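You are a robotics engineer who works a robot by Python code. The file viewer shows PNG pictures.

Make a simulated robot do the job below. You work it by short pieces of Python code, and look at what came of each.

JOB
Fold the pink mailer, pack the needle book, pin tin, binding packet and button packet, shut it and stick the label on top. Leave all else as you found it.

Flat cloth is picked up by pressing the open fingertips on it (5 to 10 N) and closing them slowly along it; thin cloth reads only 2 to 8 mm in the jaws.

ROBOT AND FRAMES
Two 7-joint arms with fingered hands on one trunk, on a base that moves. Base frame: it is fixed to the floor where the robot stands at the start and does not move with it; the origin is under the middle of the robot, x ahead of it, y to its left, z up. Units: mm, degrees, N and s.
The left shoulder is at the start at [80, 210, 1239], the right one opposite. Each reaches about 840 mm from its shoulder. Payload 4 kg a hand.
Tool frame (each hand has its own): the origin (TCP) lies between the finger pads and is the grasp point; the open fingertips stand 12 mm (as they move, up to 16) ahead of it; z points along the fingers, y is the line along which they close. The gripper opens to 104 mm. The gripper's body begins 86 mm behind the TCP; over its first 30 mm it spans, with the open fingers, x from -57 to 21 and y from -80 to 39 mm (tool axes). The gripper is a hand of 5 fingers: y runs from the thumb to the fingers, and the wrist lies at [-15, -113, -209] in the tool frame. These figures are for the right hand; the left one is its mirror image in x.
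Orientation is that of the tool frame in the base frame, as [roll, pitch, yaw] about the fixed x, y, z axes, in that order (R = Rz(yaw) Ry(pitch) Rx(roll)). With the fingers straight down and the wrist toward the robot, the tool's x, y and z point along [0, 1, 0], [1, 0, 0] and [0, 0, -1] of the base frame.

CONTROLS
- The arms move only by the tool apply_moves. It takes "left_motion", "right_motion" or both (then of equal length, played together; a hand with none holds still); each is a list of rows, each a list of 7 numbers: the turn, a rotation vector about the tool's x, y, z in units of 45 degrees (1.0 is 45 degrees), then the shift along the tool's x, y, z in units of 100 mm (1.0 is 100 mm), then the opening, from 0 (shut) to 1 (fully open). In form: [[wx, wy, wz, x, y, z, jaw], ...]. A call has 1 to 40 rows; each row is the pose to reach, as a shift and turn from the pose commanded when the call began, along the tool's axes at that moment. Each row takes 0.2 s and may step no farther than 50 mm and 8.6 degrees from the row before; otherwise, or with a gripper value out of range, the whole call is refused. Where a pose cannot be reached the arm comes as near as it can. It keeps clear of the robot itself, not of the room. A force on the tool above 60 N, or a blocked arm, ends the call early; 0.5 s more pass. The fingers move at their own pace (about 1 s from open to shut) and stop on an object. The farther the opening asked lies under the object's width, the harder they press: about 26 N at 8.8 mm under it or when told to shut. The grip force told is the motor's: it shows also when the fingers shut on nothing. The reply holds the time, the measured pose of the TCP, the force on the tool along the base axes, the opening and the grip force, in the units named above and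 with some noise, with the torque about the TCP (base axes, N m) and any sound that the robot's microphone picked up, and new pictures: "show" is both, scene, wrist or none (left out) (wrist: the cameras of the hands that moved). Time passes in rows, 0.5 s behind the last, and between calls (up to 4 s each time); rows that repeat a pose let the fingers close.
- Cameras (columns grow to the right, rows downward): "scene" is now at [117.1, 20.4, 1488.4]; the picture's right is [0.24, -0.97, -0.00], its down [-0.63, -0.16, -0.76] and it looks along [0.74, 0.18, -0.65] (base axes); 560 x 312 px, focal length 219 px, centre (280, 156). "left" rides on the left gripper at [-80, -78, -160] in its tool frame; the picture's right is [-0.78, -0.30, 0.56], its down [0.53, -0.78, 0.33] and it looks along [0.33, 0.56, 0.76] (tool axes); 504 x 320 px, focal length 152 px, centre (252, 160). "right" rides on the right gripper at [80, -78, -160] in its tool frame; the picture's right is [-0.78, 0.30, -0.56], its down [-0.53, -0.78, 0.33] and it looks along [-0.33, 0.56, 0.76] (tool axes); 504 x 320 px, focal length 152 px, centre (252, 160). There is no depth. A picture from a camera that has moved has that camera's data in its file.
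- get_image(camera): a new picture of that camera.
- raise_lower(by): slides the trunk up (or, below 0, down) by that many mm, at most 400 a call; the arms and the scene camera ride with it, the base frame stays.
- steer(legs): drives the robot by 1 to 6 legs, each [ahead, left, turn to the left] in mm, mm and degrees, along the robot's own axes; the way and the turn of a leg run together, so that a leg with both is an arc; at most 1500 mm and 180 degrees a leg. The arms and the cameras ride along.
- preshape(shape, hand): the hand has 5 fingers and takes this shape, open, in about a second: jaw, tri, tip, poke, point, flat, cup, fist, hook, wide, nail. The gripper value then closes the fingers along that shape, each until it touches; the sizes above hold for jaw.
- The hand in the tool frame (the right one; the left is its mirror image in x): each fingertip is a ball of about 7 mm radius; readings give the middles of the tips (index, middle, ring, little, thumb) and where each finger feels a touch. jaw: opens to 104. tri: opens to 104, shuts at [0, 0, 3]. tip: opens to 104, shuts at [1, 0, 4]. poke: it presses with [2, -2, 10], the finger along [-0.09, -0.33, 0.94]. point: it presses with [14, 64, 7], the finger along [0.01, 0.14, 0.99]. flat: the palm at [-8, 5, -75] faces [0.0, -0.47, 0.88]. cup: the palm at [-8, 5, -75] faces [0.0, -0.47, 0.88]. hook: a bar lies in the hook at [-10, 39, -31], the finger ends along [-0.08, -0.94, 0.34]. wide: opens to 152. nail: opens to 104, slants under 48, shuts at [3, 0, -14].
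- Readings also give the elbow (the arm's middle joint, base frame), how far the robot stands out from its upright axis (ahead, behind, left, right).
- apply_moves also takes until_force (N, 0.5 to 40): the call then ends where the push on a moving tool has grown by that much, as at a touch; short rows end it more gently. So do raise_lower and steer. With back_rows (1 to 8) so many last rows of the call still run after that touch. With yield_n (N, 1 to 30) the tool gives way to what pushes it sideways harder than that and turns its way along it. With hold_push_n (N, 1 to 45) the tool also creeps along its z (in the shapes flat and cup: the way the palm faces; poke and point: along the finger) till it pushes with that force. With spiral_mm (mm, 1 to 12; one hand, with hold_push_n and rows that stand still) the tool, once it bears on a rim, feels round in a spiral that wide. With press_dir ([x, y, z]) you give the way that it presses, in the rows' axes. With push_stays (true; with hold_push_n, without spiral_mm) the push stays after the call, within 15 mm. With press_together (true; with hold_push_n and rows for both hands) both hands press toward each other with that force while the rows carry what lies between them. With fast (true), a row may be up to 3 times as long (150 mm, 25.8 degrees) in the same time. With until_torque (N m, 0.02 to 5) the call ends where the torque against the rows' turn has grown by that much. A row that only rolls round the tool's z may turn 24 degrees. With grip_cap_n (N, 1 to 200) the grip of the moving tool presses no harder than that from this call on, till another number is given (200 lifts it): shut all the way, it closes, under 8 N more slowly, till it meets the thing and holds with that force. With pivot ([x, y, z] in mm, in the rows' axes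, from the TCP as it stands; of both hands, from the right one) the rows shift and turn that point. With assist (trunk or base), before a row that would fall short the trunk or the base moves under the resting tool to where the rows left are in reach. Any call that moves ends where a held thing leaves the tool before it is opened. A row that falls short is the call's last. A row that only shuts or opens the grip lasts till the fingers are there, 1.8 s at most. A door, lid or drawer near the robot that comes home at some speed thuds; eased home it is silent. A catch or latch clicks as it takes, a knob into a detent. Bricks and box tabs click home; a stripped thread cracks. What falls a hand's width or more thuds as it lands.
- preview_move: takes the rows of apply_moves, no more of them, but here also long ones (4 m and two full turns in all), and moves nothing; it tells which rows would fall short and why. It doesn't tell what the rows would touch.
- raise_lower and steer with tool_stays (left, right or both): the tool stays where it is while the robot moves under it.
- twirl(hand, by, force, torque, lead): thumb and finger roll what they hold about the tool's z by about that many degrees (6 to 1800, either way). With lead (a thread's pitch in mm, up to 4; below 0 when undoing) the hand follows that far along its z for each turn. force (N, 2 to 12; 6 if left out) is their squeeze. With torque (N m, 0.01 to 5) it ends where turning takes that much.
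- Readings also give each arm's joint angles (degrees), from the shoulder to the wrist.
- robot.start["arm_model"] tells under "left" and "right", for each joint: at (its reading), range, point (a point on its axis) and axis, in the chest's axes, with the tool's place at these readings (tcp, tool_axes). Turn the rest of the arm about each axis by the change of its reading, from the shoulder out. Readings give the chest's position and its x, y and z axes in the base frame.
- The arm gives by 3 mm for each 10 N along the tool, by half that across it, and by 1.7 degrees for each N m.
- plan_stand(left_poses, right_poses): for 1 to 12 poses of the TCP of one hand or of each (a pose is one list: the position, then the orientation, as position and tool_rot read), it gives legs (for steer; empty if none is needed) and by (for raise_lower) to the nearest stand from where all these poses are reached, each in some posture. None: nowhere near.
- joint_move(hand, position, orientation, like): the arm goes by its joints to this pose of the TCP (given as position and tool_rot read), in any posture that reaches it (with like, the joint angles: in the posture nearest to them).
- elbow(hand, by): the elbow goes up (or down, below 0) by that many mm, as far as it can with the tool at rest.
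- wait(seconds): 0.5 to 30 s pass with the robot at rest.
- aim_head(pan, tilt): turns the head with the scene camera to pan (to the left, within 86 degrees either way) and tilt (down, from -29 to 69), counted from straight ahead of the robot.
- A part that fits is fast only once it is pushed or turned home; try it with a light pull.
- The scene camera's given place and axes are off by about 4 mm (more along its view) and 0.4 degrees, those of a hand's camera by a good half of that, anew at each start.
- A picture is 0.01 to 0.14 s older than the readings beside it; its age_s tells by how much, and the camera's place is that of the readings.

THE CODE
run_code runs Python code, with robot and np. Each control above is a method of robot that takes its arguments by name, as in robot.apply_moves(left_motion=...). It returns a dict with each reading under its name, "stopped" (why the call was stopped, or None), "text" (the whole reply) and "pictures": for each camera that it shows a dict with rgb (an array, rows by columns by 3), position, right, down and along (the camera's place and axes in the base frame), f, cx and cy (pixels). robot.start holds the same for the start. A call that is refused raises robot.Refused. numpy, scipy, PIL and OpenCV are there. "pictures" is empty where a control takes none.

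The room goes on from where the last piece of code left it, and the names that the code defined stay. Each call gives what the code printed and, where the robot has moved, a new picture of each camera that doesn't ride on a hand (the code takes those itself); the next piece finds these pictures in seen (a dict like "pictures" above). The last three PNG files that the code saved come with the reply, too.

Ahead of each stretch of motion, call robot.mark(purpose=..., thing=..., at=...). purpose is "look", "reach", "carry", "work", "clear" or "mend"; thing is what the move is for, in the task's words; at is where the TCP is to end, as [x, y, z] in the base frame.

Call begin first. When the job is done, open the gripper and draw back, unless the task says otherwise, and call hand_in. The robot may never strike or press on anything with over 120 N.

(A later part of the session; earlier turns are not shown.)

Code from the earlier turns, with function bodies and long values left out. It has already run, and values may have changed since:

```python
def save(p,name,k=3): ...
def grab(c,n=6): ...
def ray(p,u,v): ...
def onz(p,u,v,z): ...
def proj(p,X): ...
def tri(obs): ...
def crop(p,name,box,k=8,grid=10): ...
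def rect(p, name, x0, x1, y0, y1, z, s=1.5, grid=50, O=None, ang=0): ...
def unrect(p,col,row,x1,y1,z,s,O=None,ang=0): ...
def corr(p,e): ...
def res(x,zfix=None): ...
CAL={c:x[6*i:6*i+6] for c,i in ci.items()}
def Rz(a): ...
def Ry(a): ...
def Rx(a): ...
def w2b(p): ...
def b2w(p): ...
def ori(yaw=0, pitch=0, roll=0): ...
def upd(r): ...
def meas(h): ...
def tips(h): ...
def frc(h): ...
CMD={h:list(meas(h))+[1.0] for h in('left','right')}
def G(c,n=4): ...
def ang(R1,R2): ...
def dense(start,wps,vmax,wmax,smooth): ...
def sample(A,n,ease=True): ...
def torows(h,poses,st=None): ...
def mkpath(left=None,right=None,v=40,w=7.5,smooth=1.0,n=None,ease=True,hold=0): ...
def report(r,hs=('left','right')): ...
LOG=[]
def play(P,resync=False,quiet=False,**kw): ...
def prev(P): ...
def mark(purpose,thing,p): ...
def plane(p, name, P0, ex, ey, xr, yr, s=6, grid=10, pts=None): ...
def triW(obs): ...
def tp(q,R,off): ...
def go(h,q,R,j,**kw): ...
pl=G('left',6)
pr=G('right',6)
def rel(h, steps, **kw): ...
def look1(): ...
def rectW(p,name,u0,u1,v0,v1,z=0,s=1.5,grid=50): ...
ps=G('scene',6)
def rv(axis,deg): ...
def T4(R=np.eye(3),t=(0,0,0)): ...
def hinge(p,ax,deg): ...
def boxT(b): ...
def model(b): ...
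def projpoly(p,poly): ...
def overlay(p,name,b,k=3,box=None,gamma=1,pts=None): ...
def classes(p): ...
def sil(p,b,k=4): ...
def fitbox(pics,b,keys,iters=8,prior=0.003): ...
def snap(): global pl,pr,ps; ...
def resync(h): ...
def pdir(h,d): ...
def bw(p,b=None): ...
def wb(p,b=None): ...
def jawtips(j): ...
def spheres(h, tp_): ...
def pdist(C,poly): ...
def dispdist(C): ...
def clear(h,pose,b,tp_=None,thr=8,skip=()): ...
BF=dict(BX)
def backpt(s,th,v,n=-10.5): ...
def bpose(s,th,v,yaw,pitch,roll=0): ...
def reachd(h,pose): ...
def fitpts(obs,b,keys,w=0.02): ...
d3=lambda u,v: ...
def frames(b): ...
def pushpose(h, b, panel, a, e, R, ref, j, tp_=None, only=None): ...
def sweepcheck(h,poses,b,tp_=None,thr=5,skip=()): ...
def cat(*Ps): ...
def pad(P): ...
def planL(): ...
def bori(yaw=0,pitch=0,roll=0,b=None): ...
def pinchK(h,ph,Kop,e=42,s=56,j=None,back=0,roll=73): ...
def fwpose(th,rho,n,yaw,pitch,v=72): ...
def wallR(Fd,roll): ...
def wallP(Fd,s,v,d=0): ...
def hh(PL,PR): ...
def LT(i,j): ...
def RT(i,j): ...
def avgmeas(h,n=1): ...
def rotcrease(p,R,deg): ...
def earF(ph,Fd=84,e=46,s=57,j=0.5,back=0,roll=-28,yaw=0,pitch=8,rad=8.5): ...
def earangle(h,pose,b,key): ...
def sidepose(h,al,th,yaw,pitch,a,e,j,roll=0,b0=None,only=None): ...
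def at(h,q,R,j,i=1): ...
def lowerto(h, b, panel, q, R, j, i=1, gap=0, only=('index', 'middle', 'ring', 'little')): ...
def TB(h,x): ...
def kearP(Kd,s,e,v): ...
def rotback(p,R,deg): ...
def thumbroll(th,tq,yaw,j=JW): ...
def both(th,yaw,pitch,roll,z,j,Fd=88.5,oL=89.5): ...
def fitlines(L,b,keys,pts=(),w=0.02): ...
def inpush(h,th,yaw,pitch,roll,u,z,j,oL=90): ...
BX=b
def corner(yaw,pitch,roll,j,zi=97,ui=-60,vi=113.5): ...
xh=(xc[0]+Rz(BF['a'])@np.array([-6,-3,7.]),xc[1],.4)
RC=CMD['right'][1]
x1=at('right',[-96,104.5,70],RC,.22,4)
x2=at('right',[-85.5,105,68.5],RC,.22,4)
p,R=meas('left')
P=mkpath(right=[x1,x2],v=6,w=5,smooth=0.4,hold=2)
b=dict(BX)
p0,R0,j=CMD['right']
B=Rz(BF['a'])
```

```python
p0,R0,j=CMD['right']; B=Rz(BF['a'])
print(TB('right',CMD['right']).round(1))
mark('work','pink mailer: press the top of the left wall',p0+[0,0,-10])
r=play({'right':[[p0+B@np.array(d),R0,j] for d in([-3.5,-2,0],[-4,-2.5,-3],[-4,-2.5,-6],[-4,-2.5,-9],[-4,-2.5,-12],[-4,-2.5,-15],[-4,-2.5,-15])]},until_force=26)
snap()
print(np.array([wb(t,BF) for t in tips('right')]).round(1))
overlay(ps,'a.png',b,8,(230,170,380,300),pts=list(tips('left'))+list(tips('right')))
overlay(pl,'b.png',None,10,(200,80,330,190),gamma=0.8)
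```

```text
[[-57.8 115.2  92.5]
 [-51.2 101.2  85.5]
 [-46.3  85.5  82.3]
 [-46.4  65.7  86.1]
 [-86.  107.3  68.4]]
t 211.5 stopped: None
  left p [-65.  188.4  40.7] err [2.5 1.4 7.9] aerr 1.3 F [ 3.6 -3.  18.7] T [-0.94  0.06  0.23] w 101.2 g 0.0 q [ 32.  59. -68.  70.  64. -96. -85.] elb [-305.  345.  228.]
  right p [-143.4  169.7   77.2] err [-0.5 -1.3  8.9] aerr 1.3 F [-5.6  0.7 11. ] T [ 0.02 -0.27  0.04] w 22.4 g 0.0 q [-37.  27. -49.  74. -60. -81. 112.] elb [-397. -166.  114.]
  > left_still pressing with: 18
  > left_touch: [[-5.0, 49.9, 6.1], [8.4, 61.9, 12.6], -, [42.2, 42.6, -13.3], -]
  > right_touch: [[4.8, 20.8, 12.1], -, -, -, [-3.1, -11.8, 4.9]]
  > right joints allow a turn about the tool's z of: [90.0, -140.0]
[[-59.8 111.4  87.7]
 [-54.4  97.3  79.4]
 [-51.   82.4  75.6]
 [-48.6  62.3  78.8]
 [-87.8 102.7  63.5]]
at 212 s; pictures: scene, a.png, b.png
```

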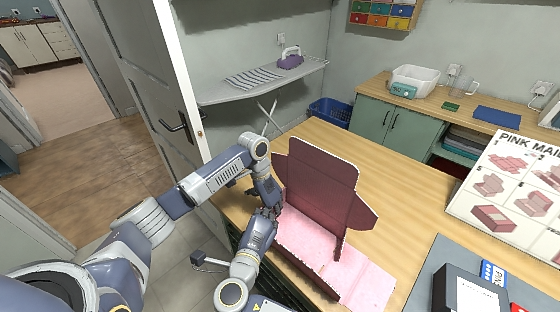

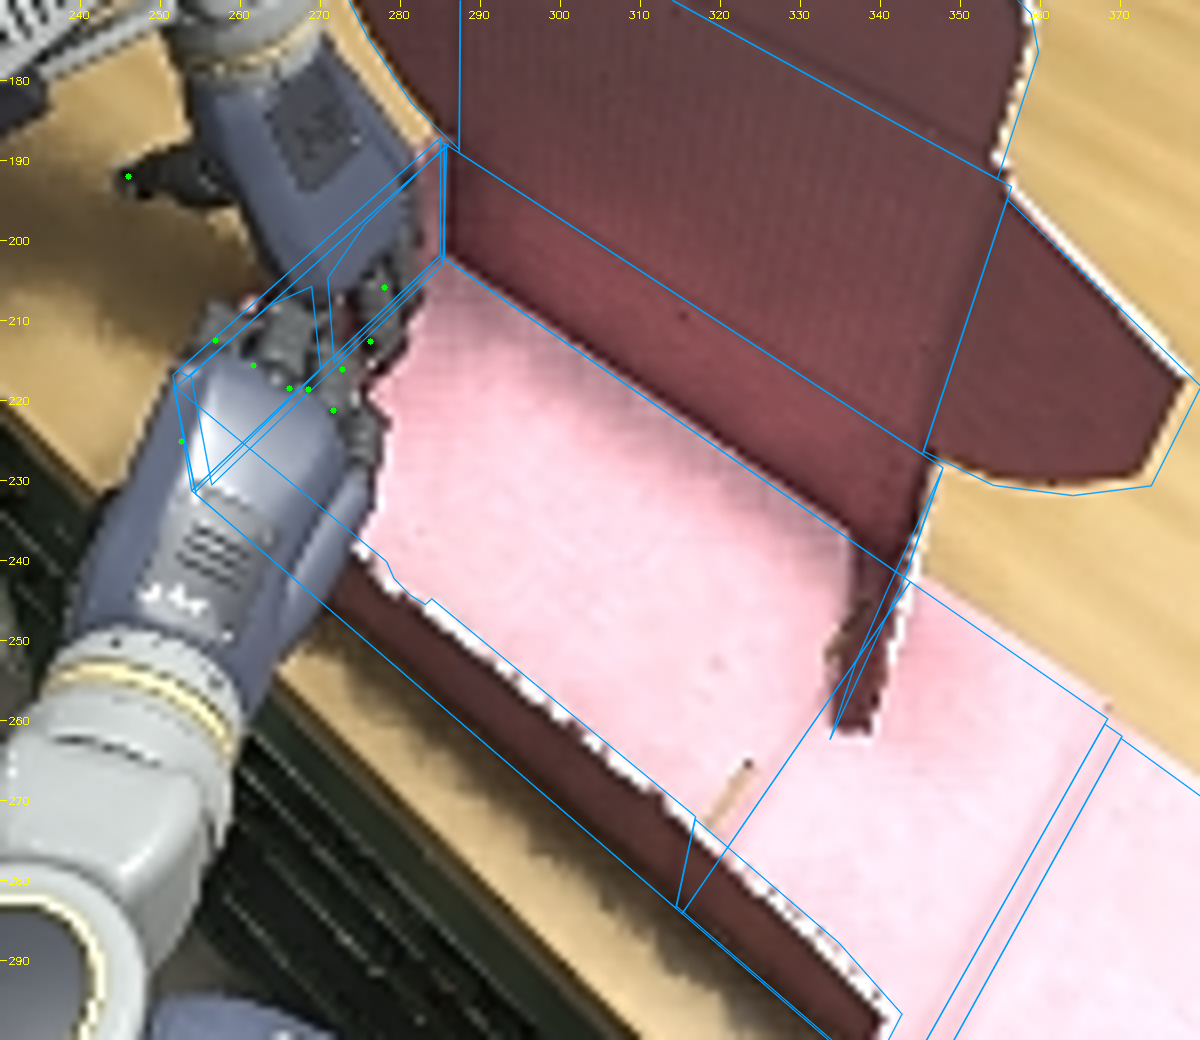

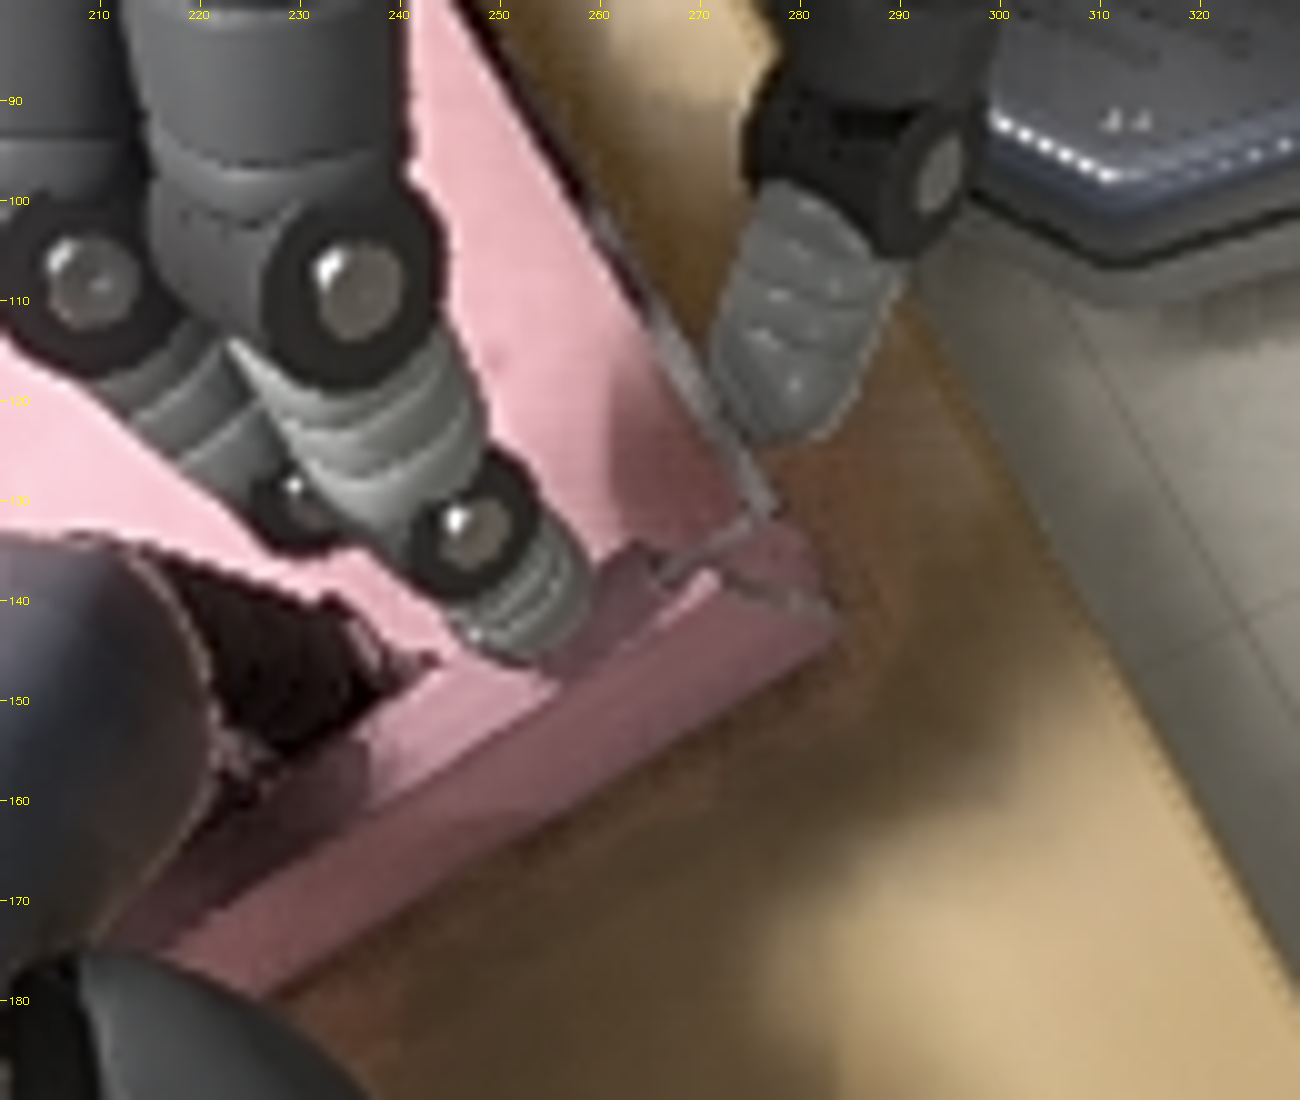

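```python
import re
for i,t in enumerate(LOG):
    for l in t.split('\n'):
        if re.search('click|sound|heard|thud|microph',l): print(i,len(LOG),l)
print(LOG[-1])
overlay(ps,'a.png',None,24,(262,180,302,225),gamma=0.7)
overlay(pr,'c.png',None,7,(200,130,360,260),gamma=0.6)
```

```text
time: 211.5
left_position: [591.7, 556.3, 890.7]
left_tool_rot: [-153.1, -0.8, 18.7]
left_force: [4.7, 0.2, 18.7]
left_still pressing with: 18
left_torque: [-0.73, -0.6, 0.23]
left_width: 101.2
left_grasp_force: 0.0
left_shape: jaw
left_fingertips: [[-5.9, 54.2, 3.8], [11.1, 58.7, 3.9], [27.0, 59.1, 0.1], [41.1, 47.4, -15.6], [0.6, -60.7, 1.9]]
left_touch: [[-5.0, 49.9, 6.1], [8.4, 61.9, 12.6], -, [42.2, 42.6, -13.3], -]
left_joint angles: [32.4, 59.4, -67.8, 69.5, 63.7, -95.7, -84.6]
left_elbow: [309.6, 508.2, 1078.0]
right_position: [546.9, 489.3, 927.2]
right_tool_rot: [138.0, -24.7, 130.5]
right_force: [-4.6, -3.3, 11.0]
right_torque: [0.2, -0.18, 0.04]
right_width: 22.4
right_grasp_force: 0.0
right_shape: jaw
right_fingertips: [[5.8, 20.4, 4.2], [-11.3, 18.9, 4.5], [-26.5, 18.5, 0.4], [-42.7, 21.3, -11.8], [-1.0, -16.9, 2.2]]
right_touch: [[4.8, 20.8, 12.1], -, -, -, [-3.1, -11.8, 4.9]]
right_joint angles: [-36.6, 26.9, -48.9, 73.6, -59.6, -81.3, 111.5]
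right_elbow: [588.5, 70.5, 963.6]
right joints allow a turn about the tool's z of: [90.0, -140.0]
trunk travel left (down, up): [-612.0, 228.0]
robot x, y, heading: [348.9, 52.5, 43.0]
stands out: [586.0, 270.0, 438.0, 301.0]
chest position: [349.3, 48.7, 1237.5]
chest axes: [[0.7312, 0.6822, 0.0011], [-0.6822, 0.7312, 0.0003], [-0.0006, -0.001, 1.0]]
head pan, tilt: [14.0, 40.2]
at 212 s; pictures: a.png, c.png
```

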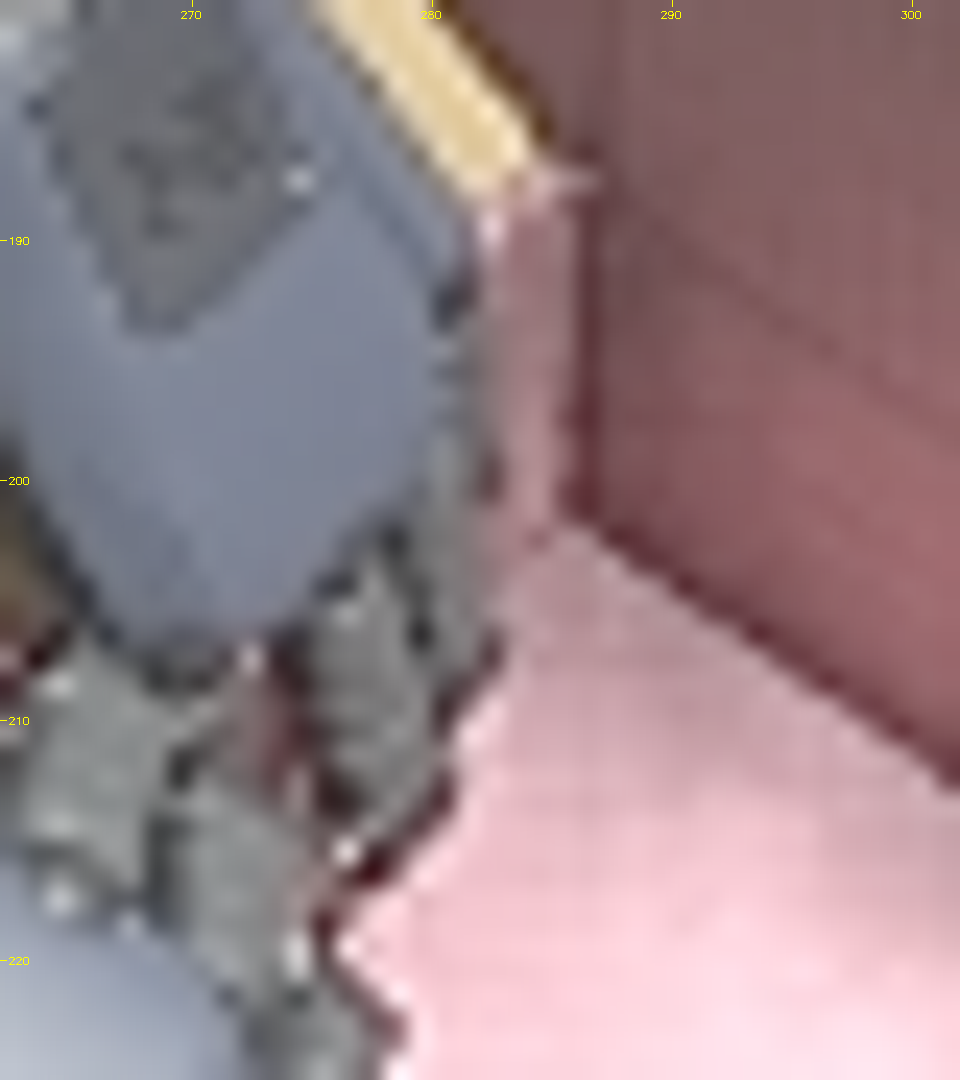

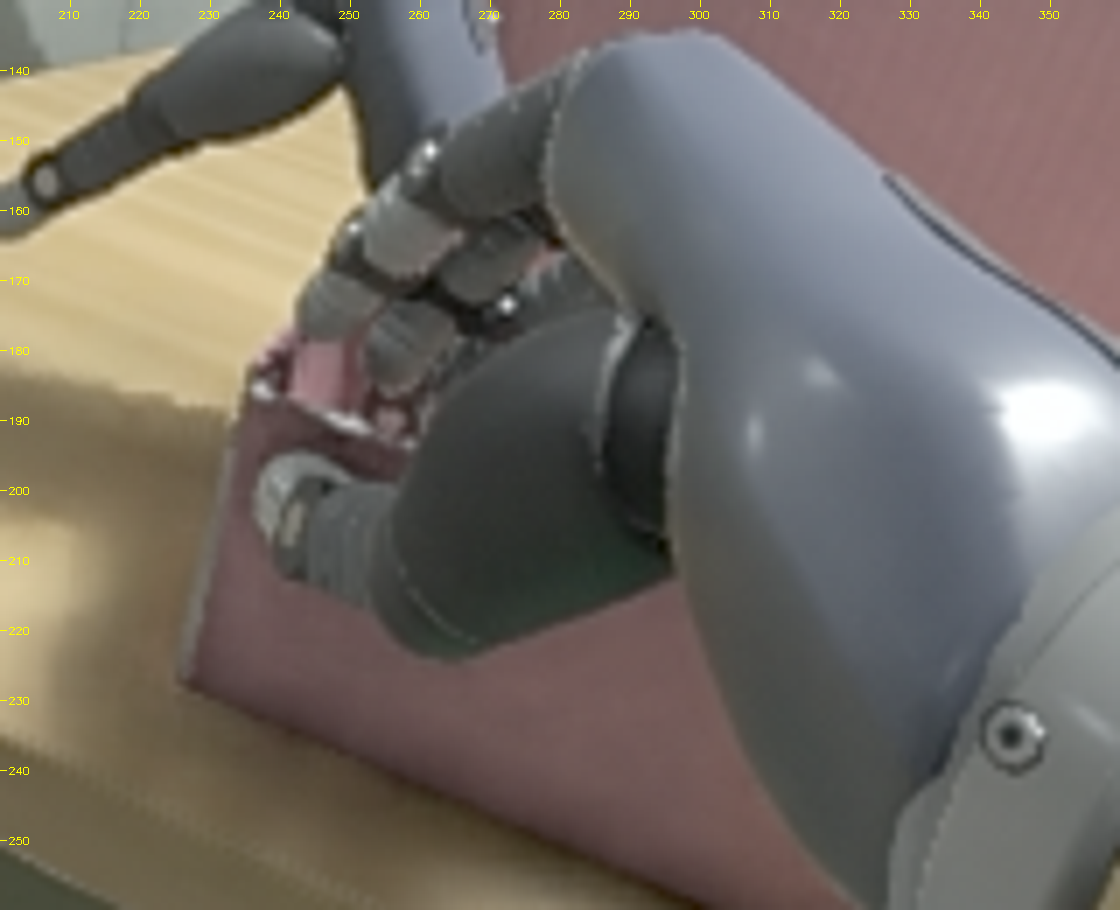

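```python
p0,R0,j=CMD['right']
r=play({'right':[[p0+[0,0,-d],R0,j] for d in(3,6,8,8,8,8)]},hold_push_n=30,press_dir=pdir('right',[0,0,-1]))
snap()
print(np.array([wb(t,BF) for t in tips('right')]).round(1))
overlay(pl,'b.png',None,10,(200,80,330,190),gamma=0.8)
overlay(pr,'c.png',None,7,(200,130,360,260),gamma=0.6)
```

```text
t 213.2 stopped: None
  left p [-65.5 188.4  41.3] err [1.9 1.3 8.5] aerr 1.7 F [ 4.9 -2.4 17.3] T [-0.86 -0.02  0.26] w 101.1 g 0.1 q [ 32.  59. -68.  70.  63. -96. -84.] elb [-305.  345.  228.]
  right p [-144.1  169.5   70.7] err [-3.6 -1.3  7.1] aerr 0.0 F [-6.5 -1.3 31.1] T [ 0.1  -1.01 -0.04] w 25.2 g 0.0 q [-37.  26. -50.  71. -62. -81. 116.] elb [-400. -166.  112.]
  > left_mean force: [5.43, 2.35, 17.31]
  > left_still pressing with: 18
  > left_touch: [[-5.6, 50.4, 5.2], [8.3, 60.7, 11.3], -, [40.5, 42.0, -11.9], -]
  > right_mean force: [-5.18, -6.01, 27.66]
  > right_touch: [[8.8, 28.0, 13.0], -, -, -, -]
  > right joints allow a turn about the tool's z of: [90.0, -150.0]
[[-56.8 112.6  85.4]
 [-55.1  96.8  73.3]
 [-51.5  82.   69.1]
 [-49.1  61.8  71.7]
 [-89.2 103.8  55. ]]
at 213 s; pictures: scene, b.png, c.png
```

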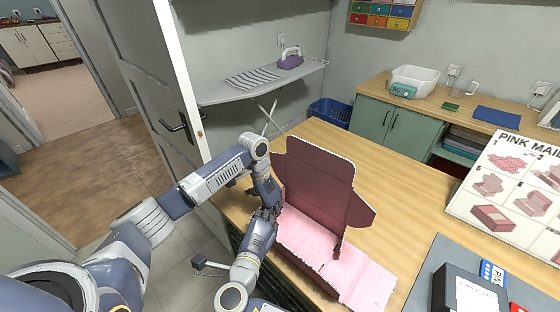

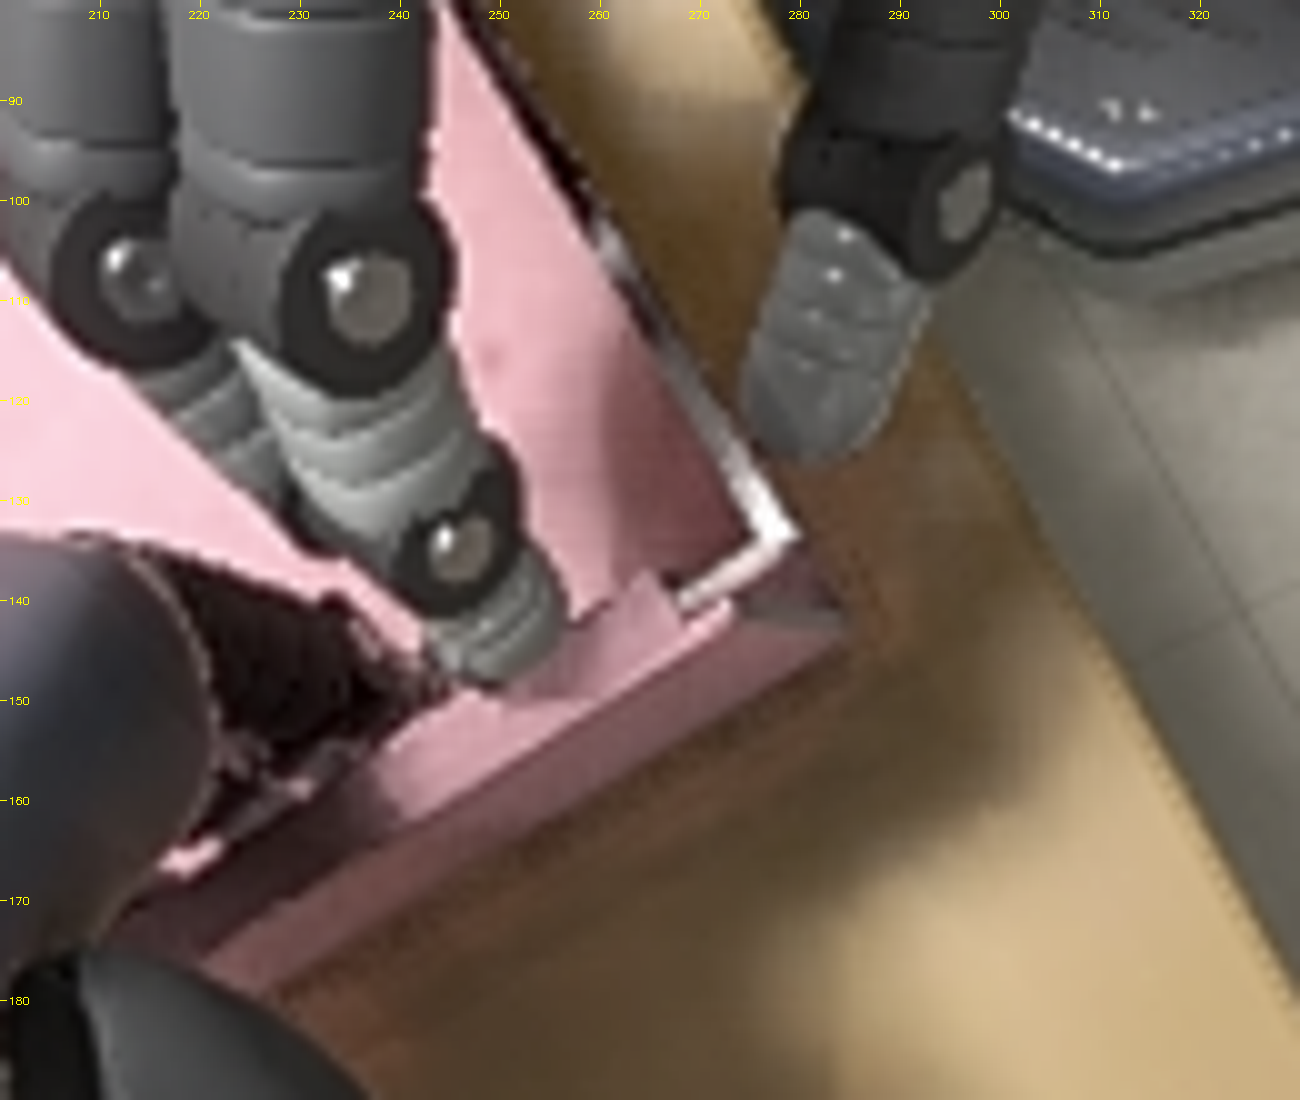

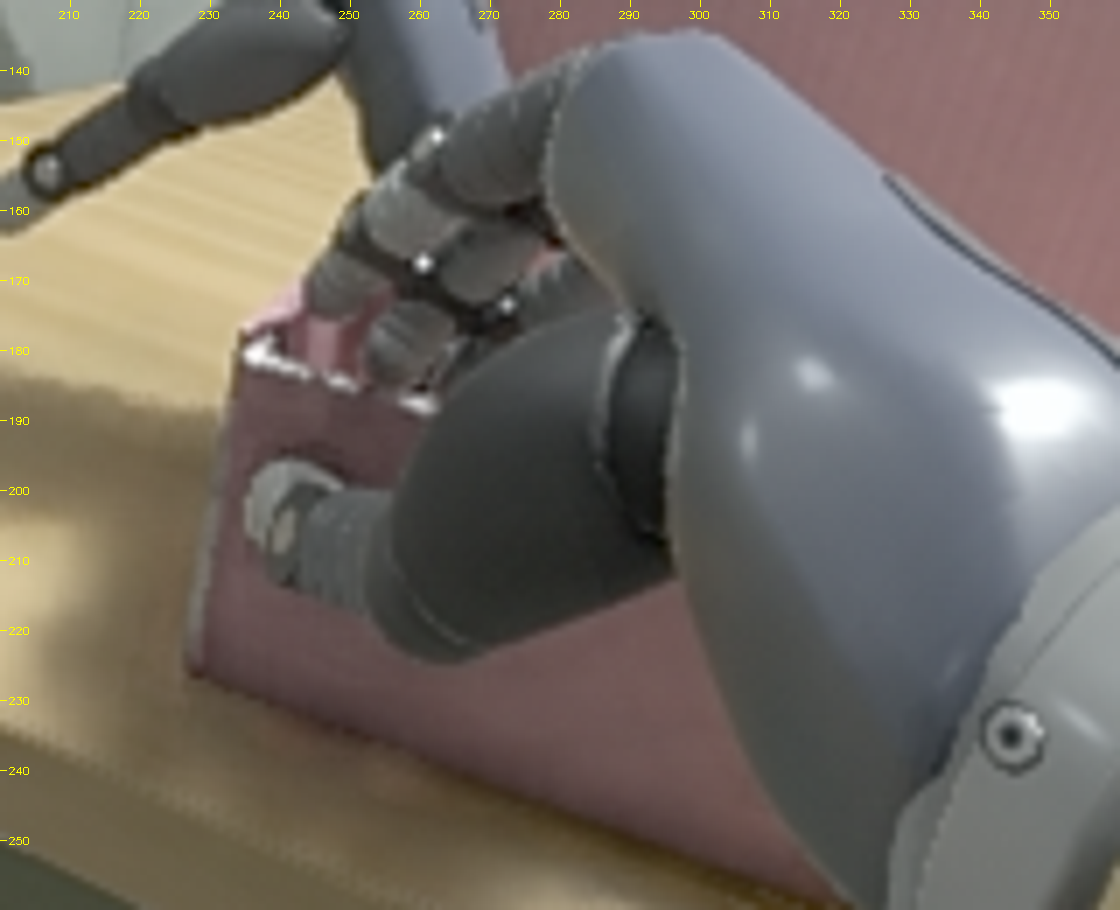

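```python
snap()
save(ps,'s.png',3); save(pl,'l.png',3); save(pr,'r.png',3)
print([ (i,l) for i,t in enumerate(LOG) for l in t.split('\n') if 'click' in l.lower() or 'sound' in l.lower() or 'hear' in l.lower()])
```

```text
[]
at 213 s; pictures: s.png, l.png, r.png
```

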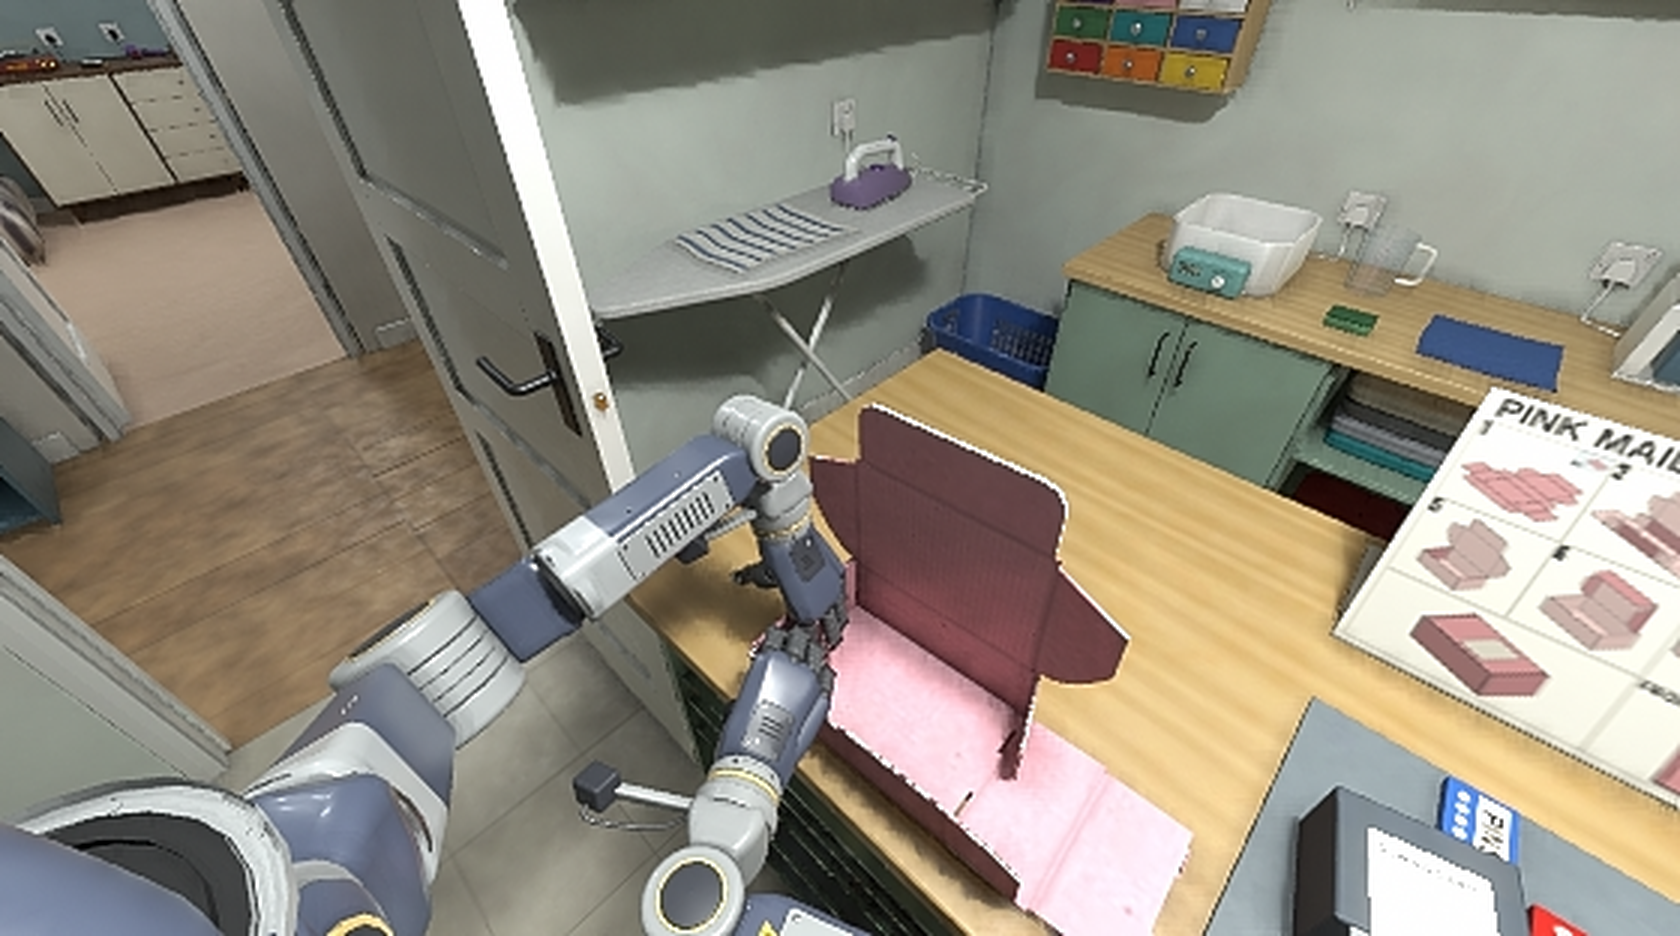

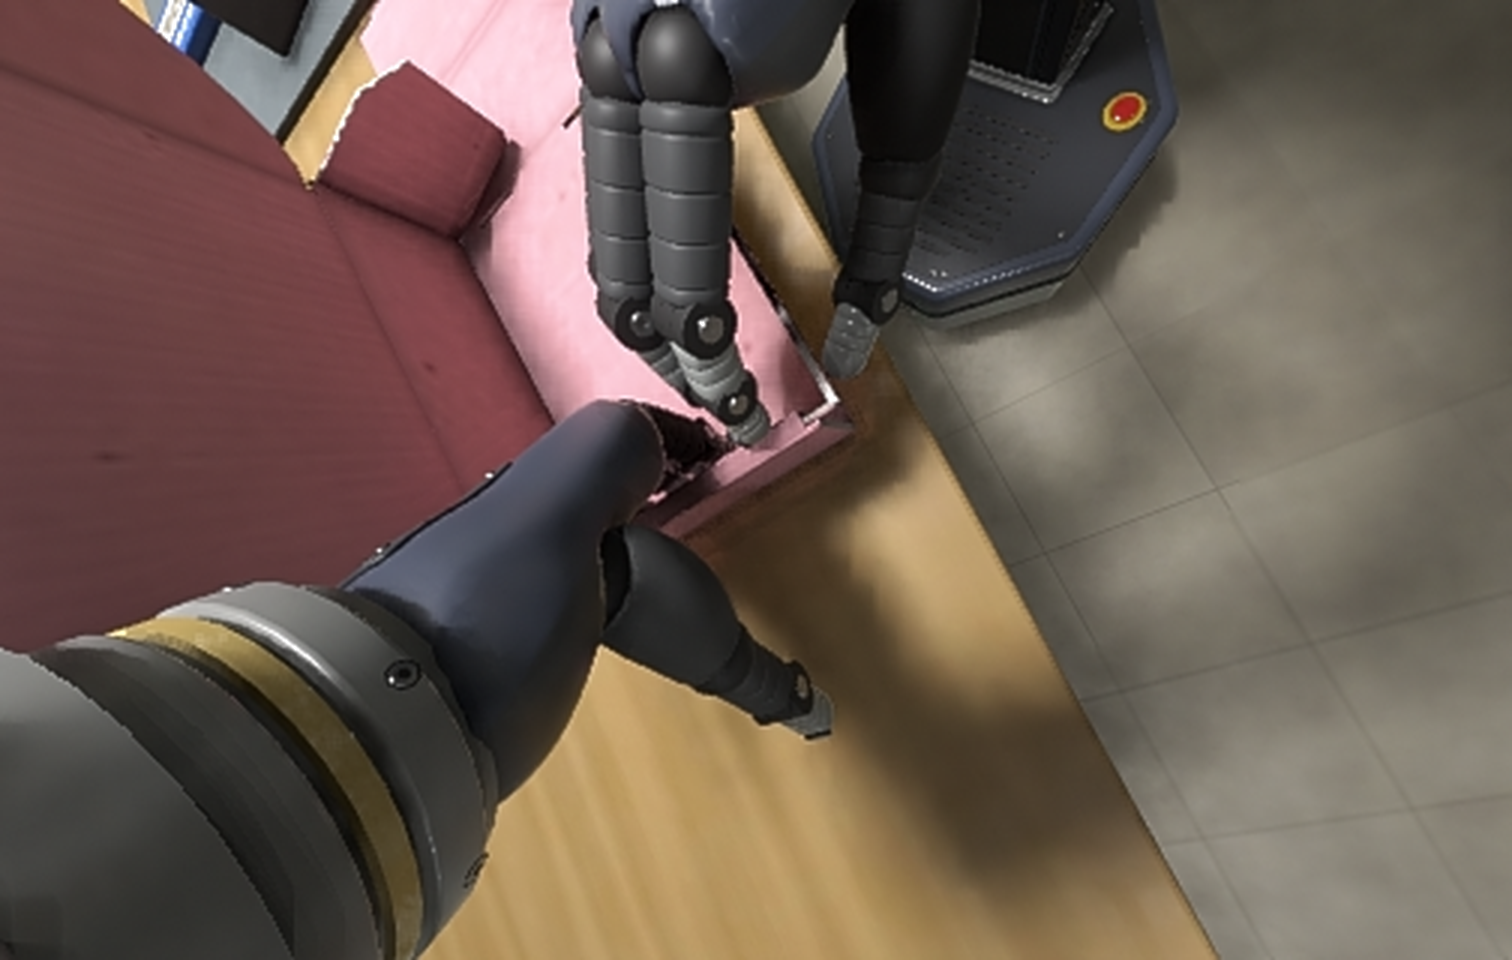

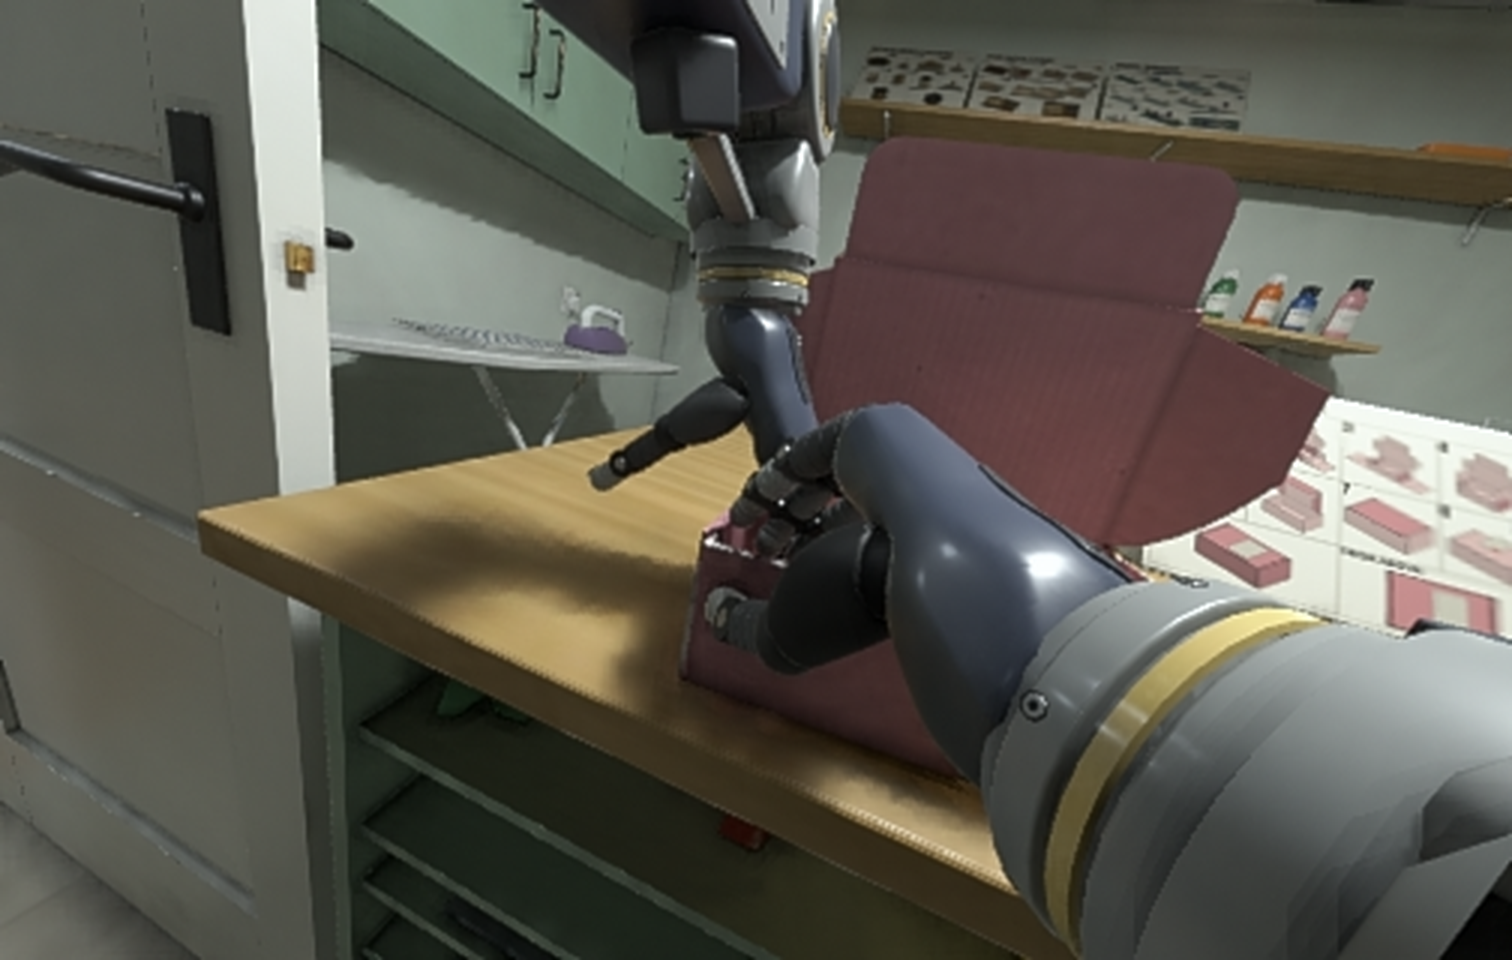

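```python
overlay(pl,'l.png',None,k=14,box=(200,110,300,190),gamma=0.7)
overlay(pr,'r.png',None,k=14,box=(215,150,305,235),gamma=0.6)
overlay(ps,'s.png',None,k=10,box=(235,170,365,305),gamma=0.7)
```

```text
at 213 s; pictures: l.png, r.png, s.png
```

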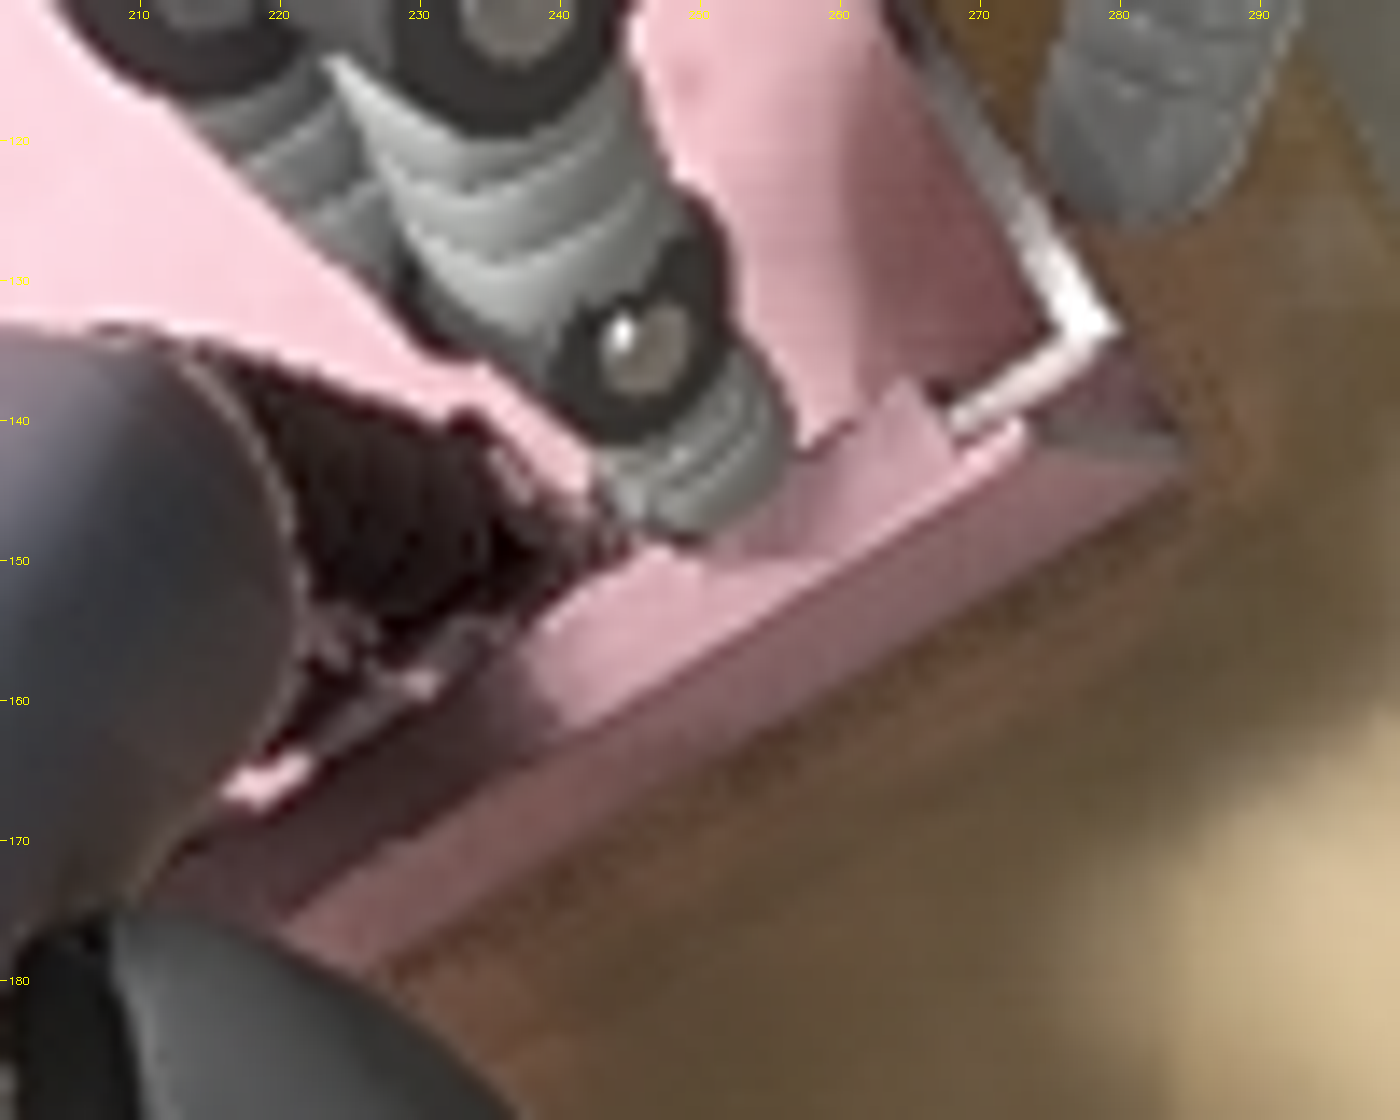

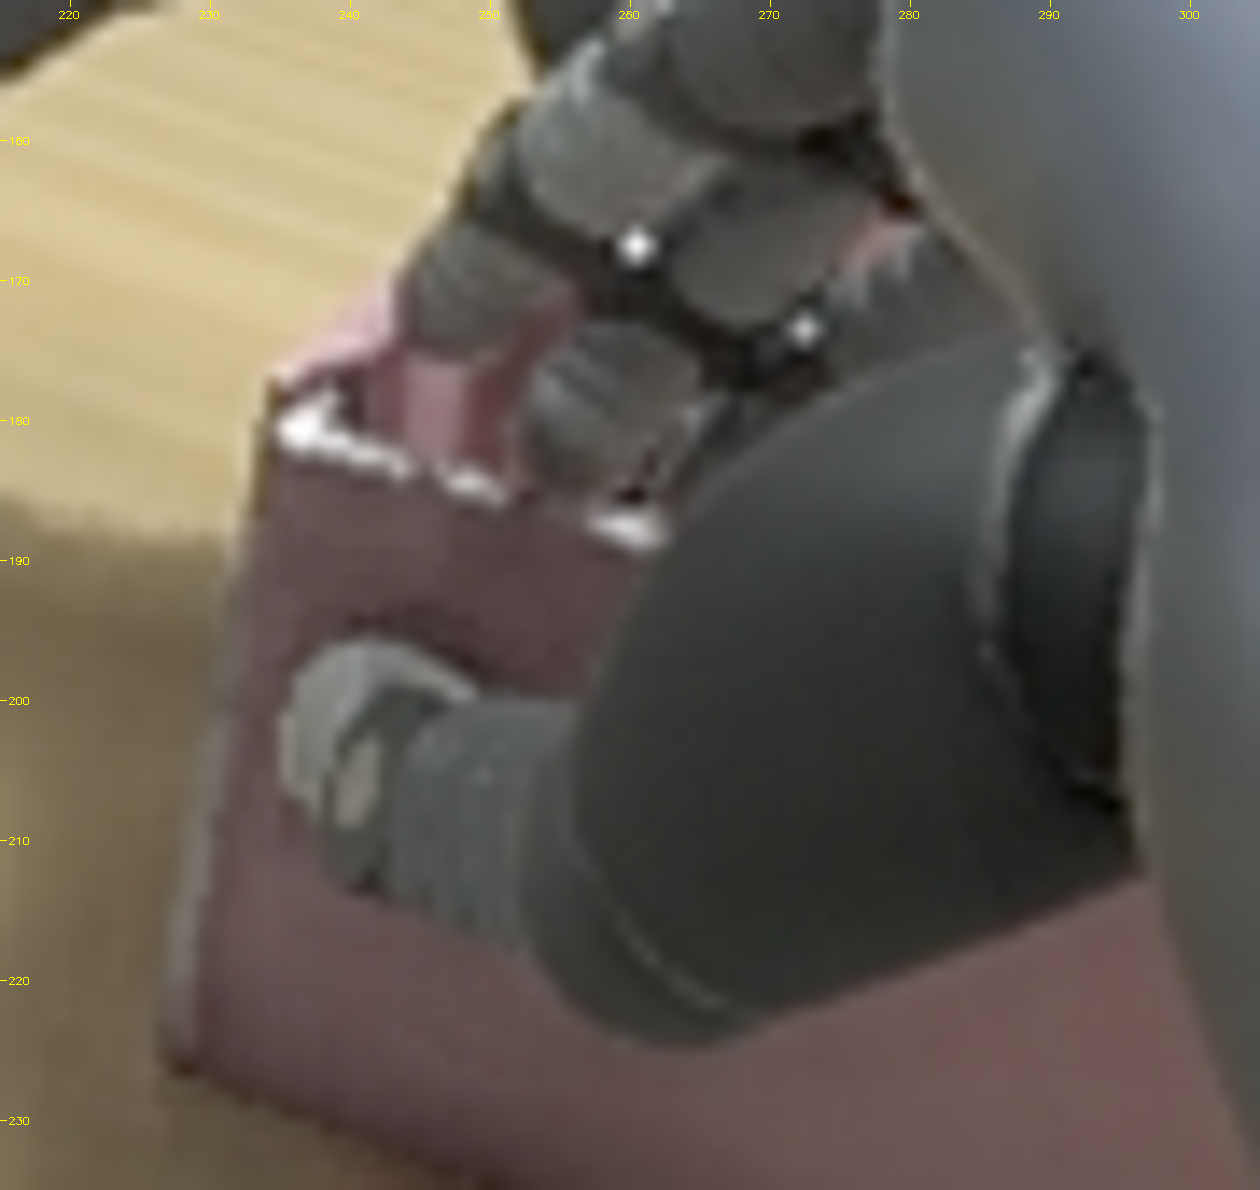

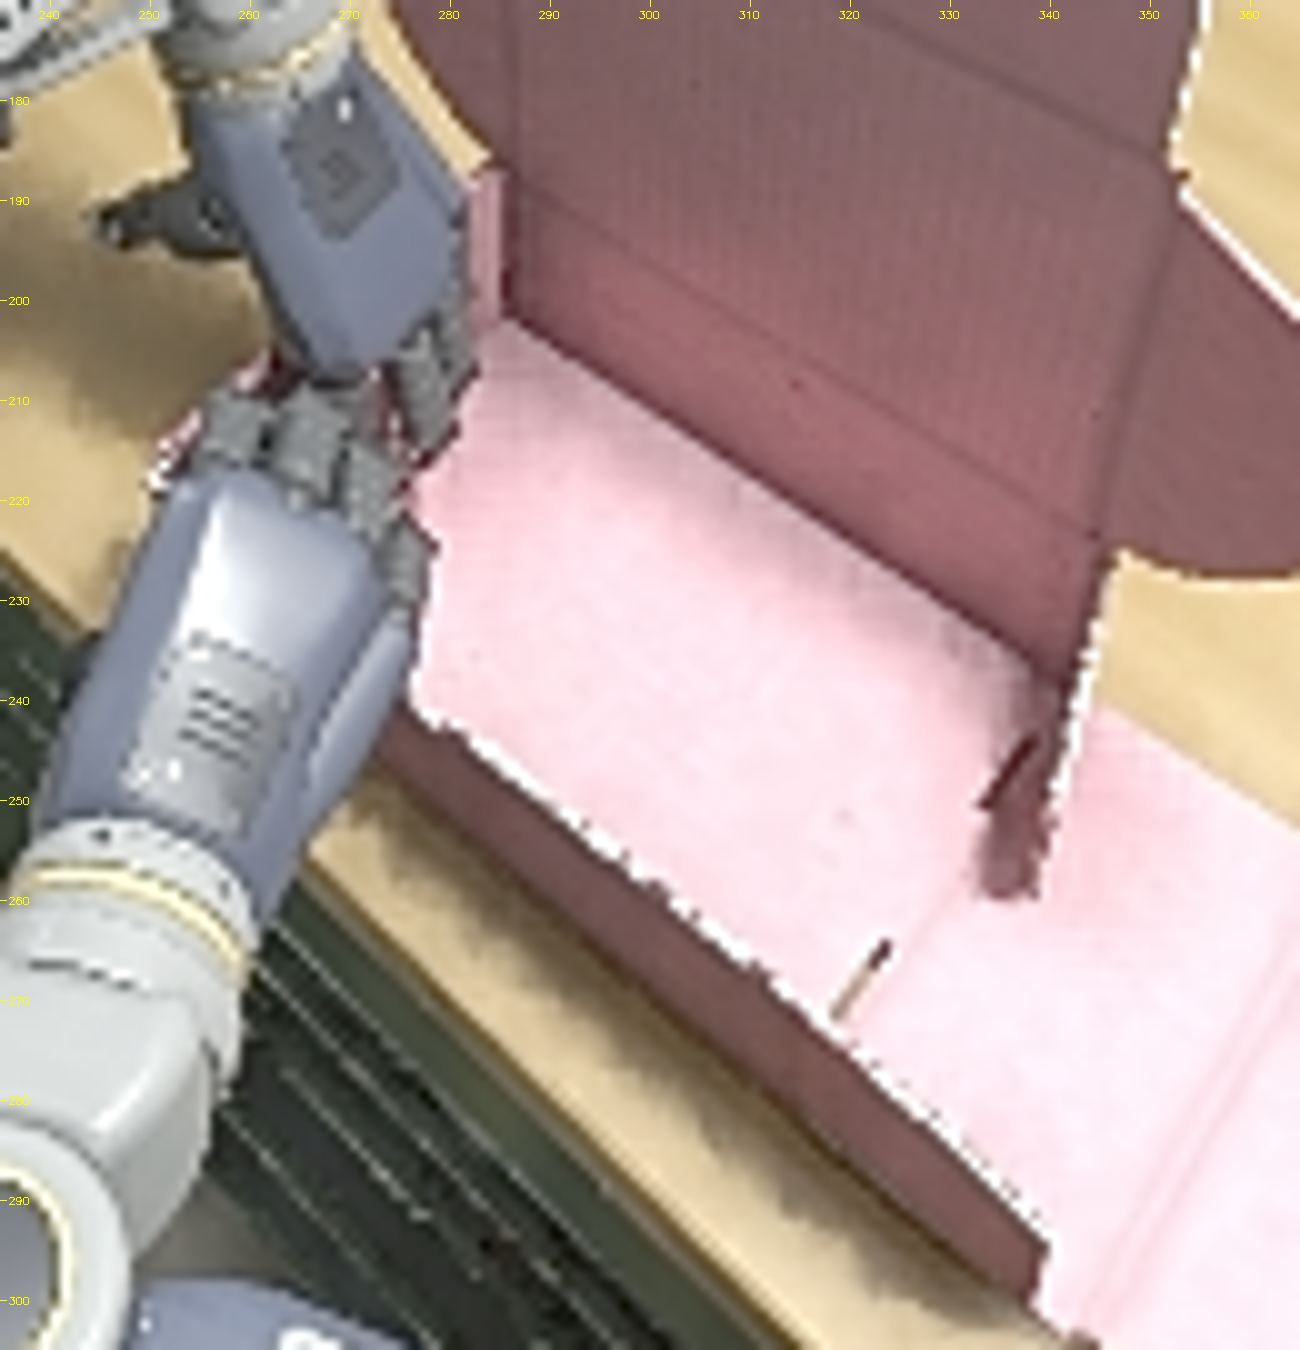

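```python
print(CAL)
print('camL',wb(b2w(pl['position']),BF),'camR',wb(b2w(pr['position']),BF),'camS',wb(b2w(ps['position']),BF))
```

```text
{'scene': array([-0.37115476, -0.4141813 ,  0.06038096, -3.1428155 ,  3.16270141,
       -1.8007136 ]), 'left': array([-0.15983512,  0.39132466, -0.06116768,  1.39136483, -1.48269794,
       -0.28925159]), 'right': array([ 0.21065717,  0.06342248, -0.29639318,  0.09472074,  0.37978797,
       -4.625003  ])}
camL [-98.82369577 147.77689079 215.94922815] camR [-252.86137846   73.34172726  159.96649972] camS [-302.79908477 -197.2427409   635.24022751]
at 213 s; pictures: none, as the robot has not moved
```

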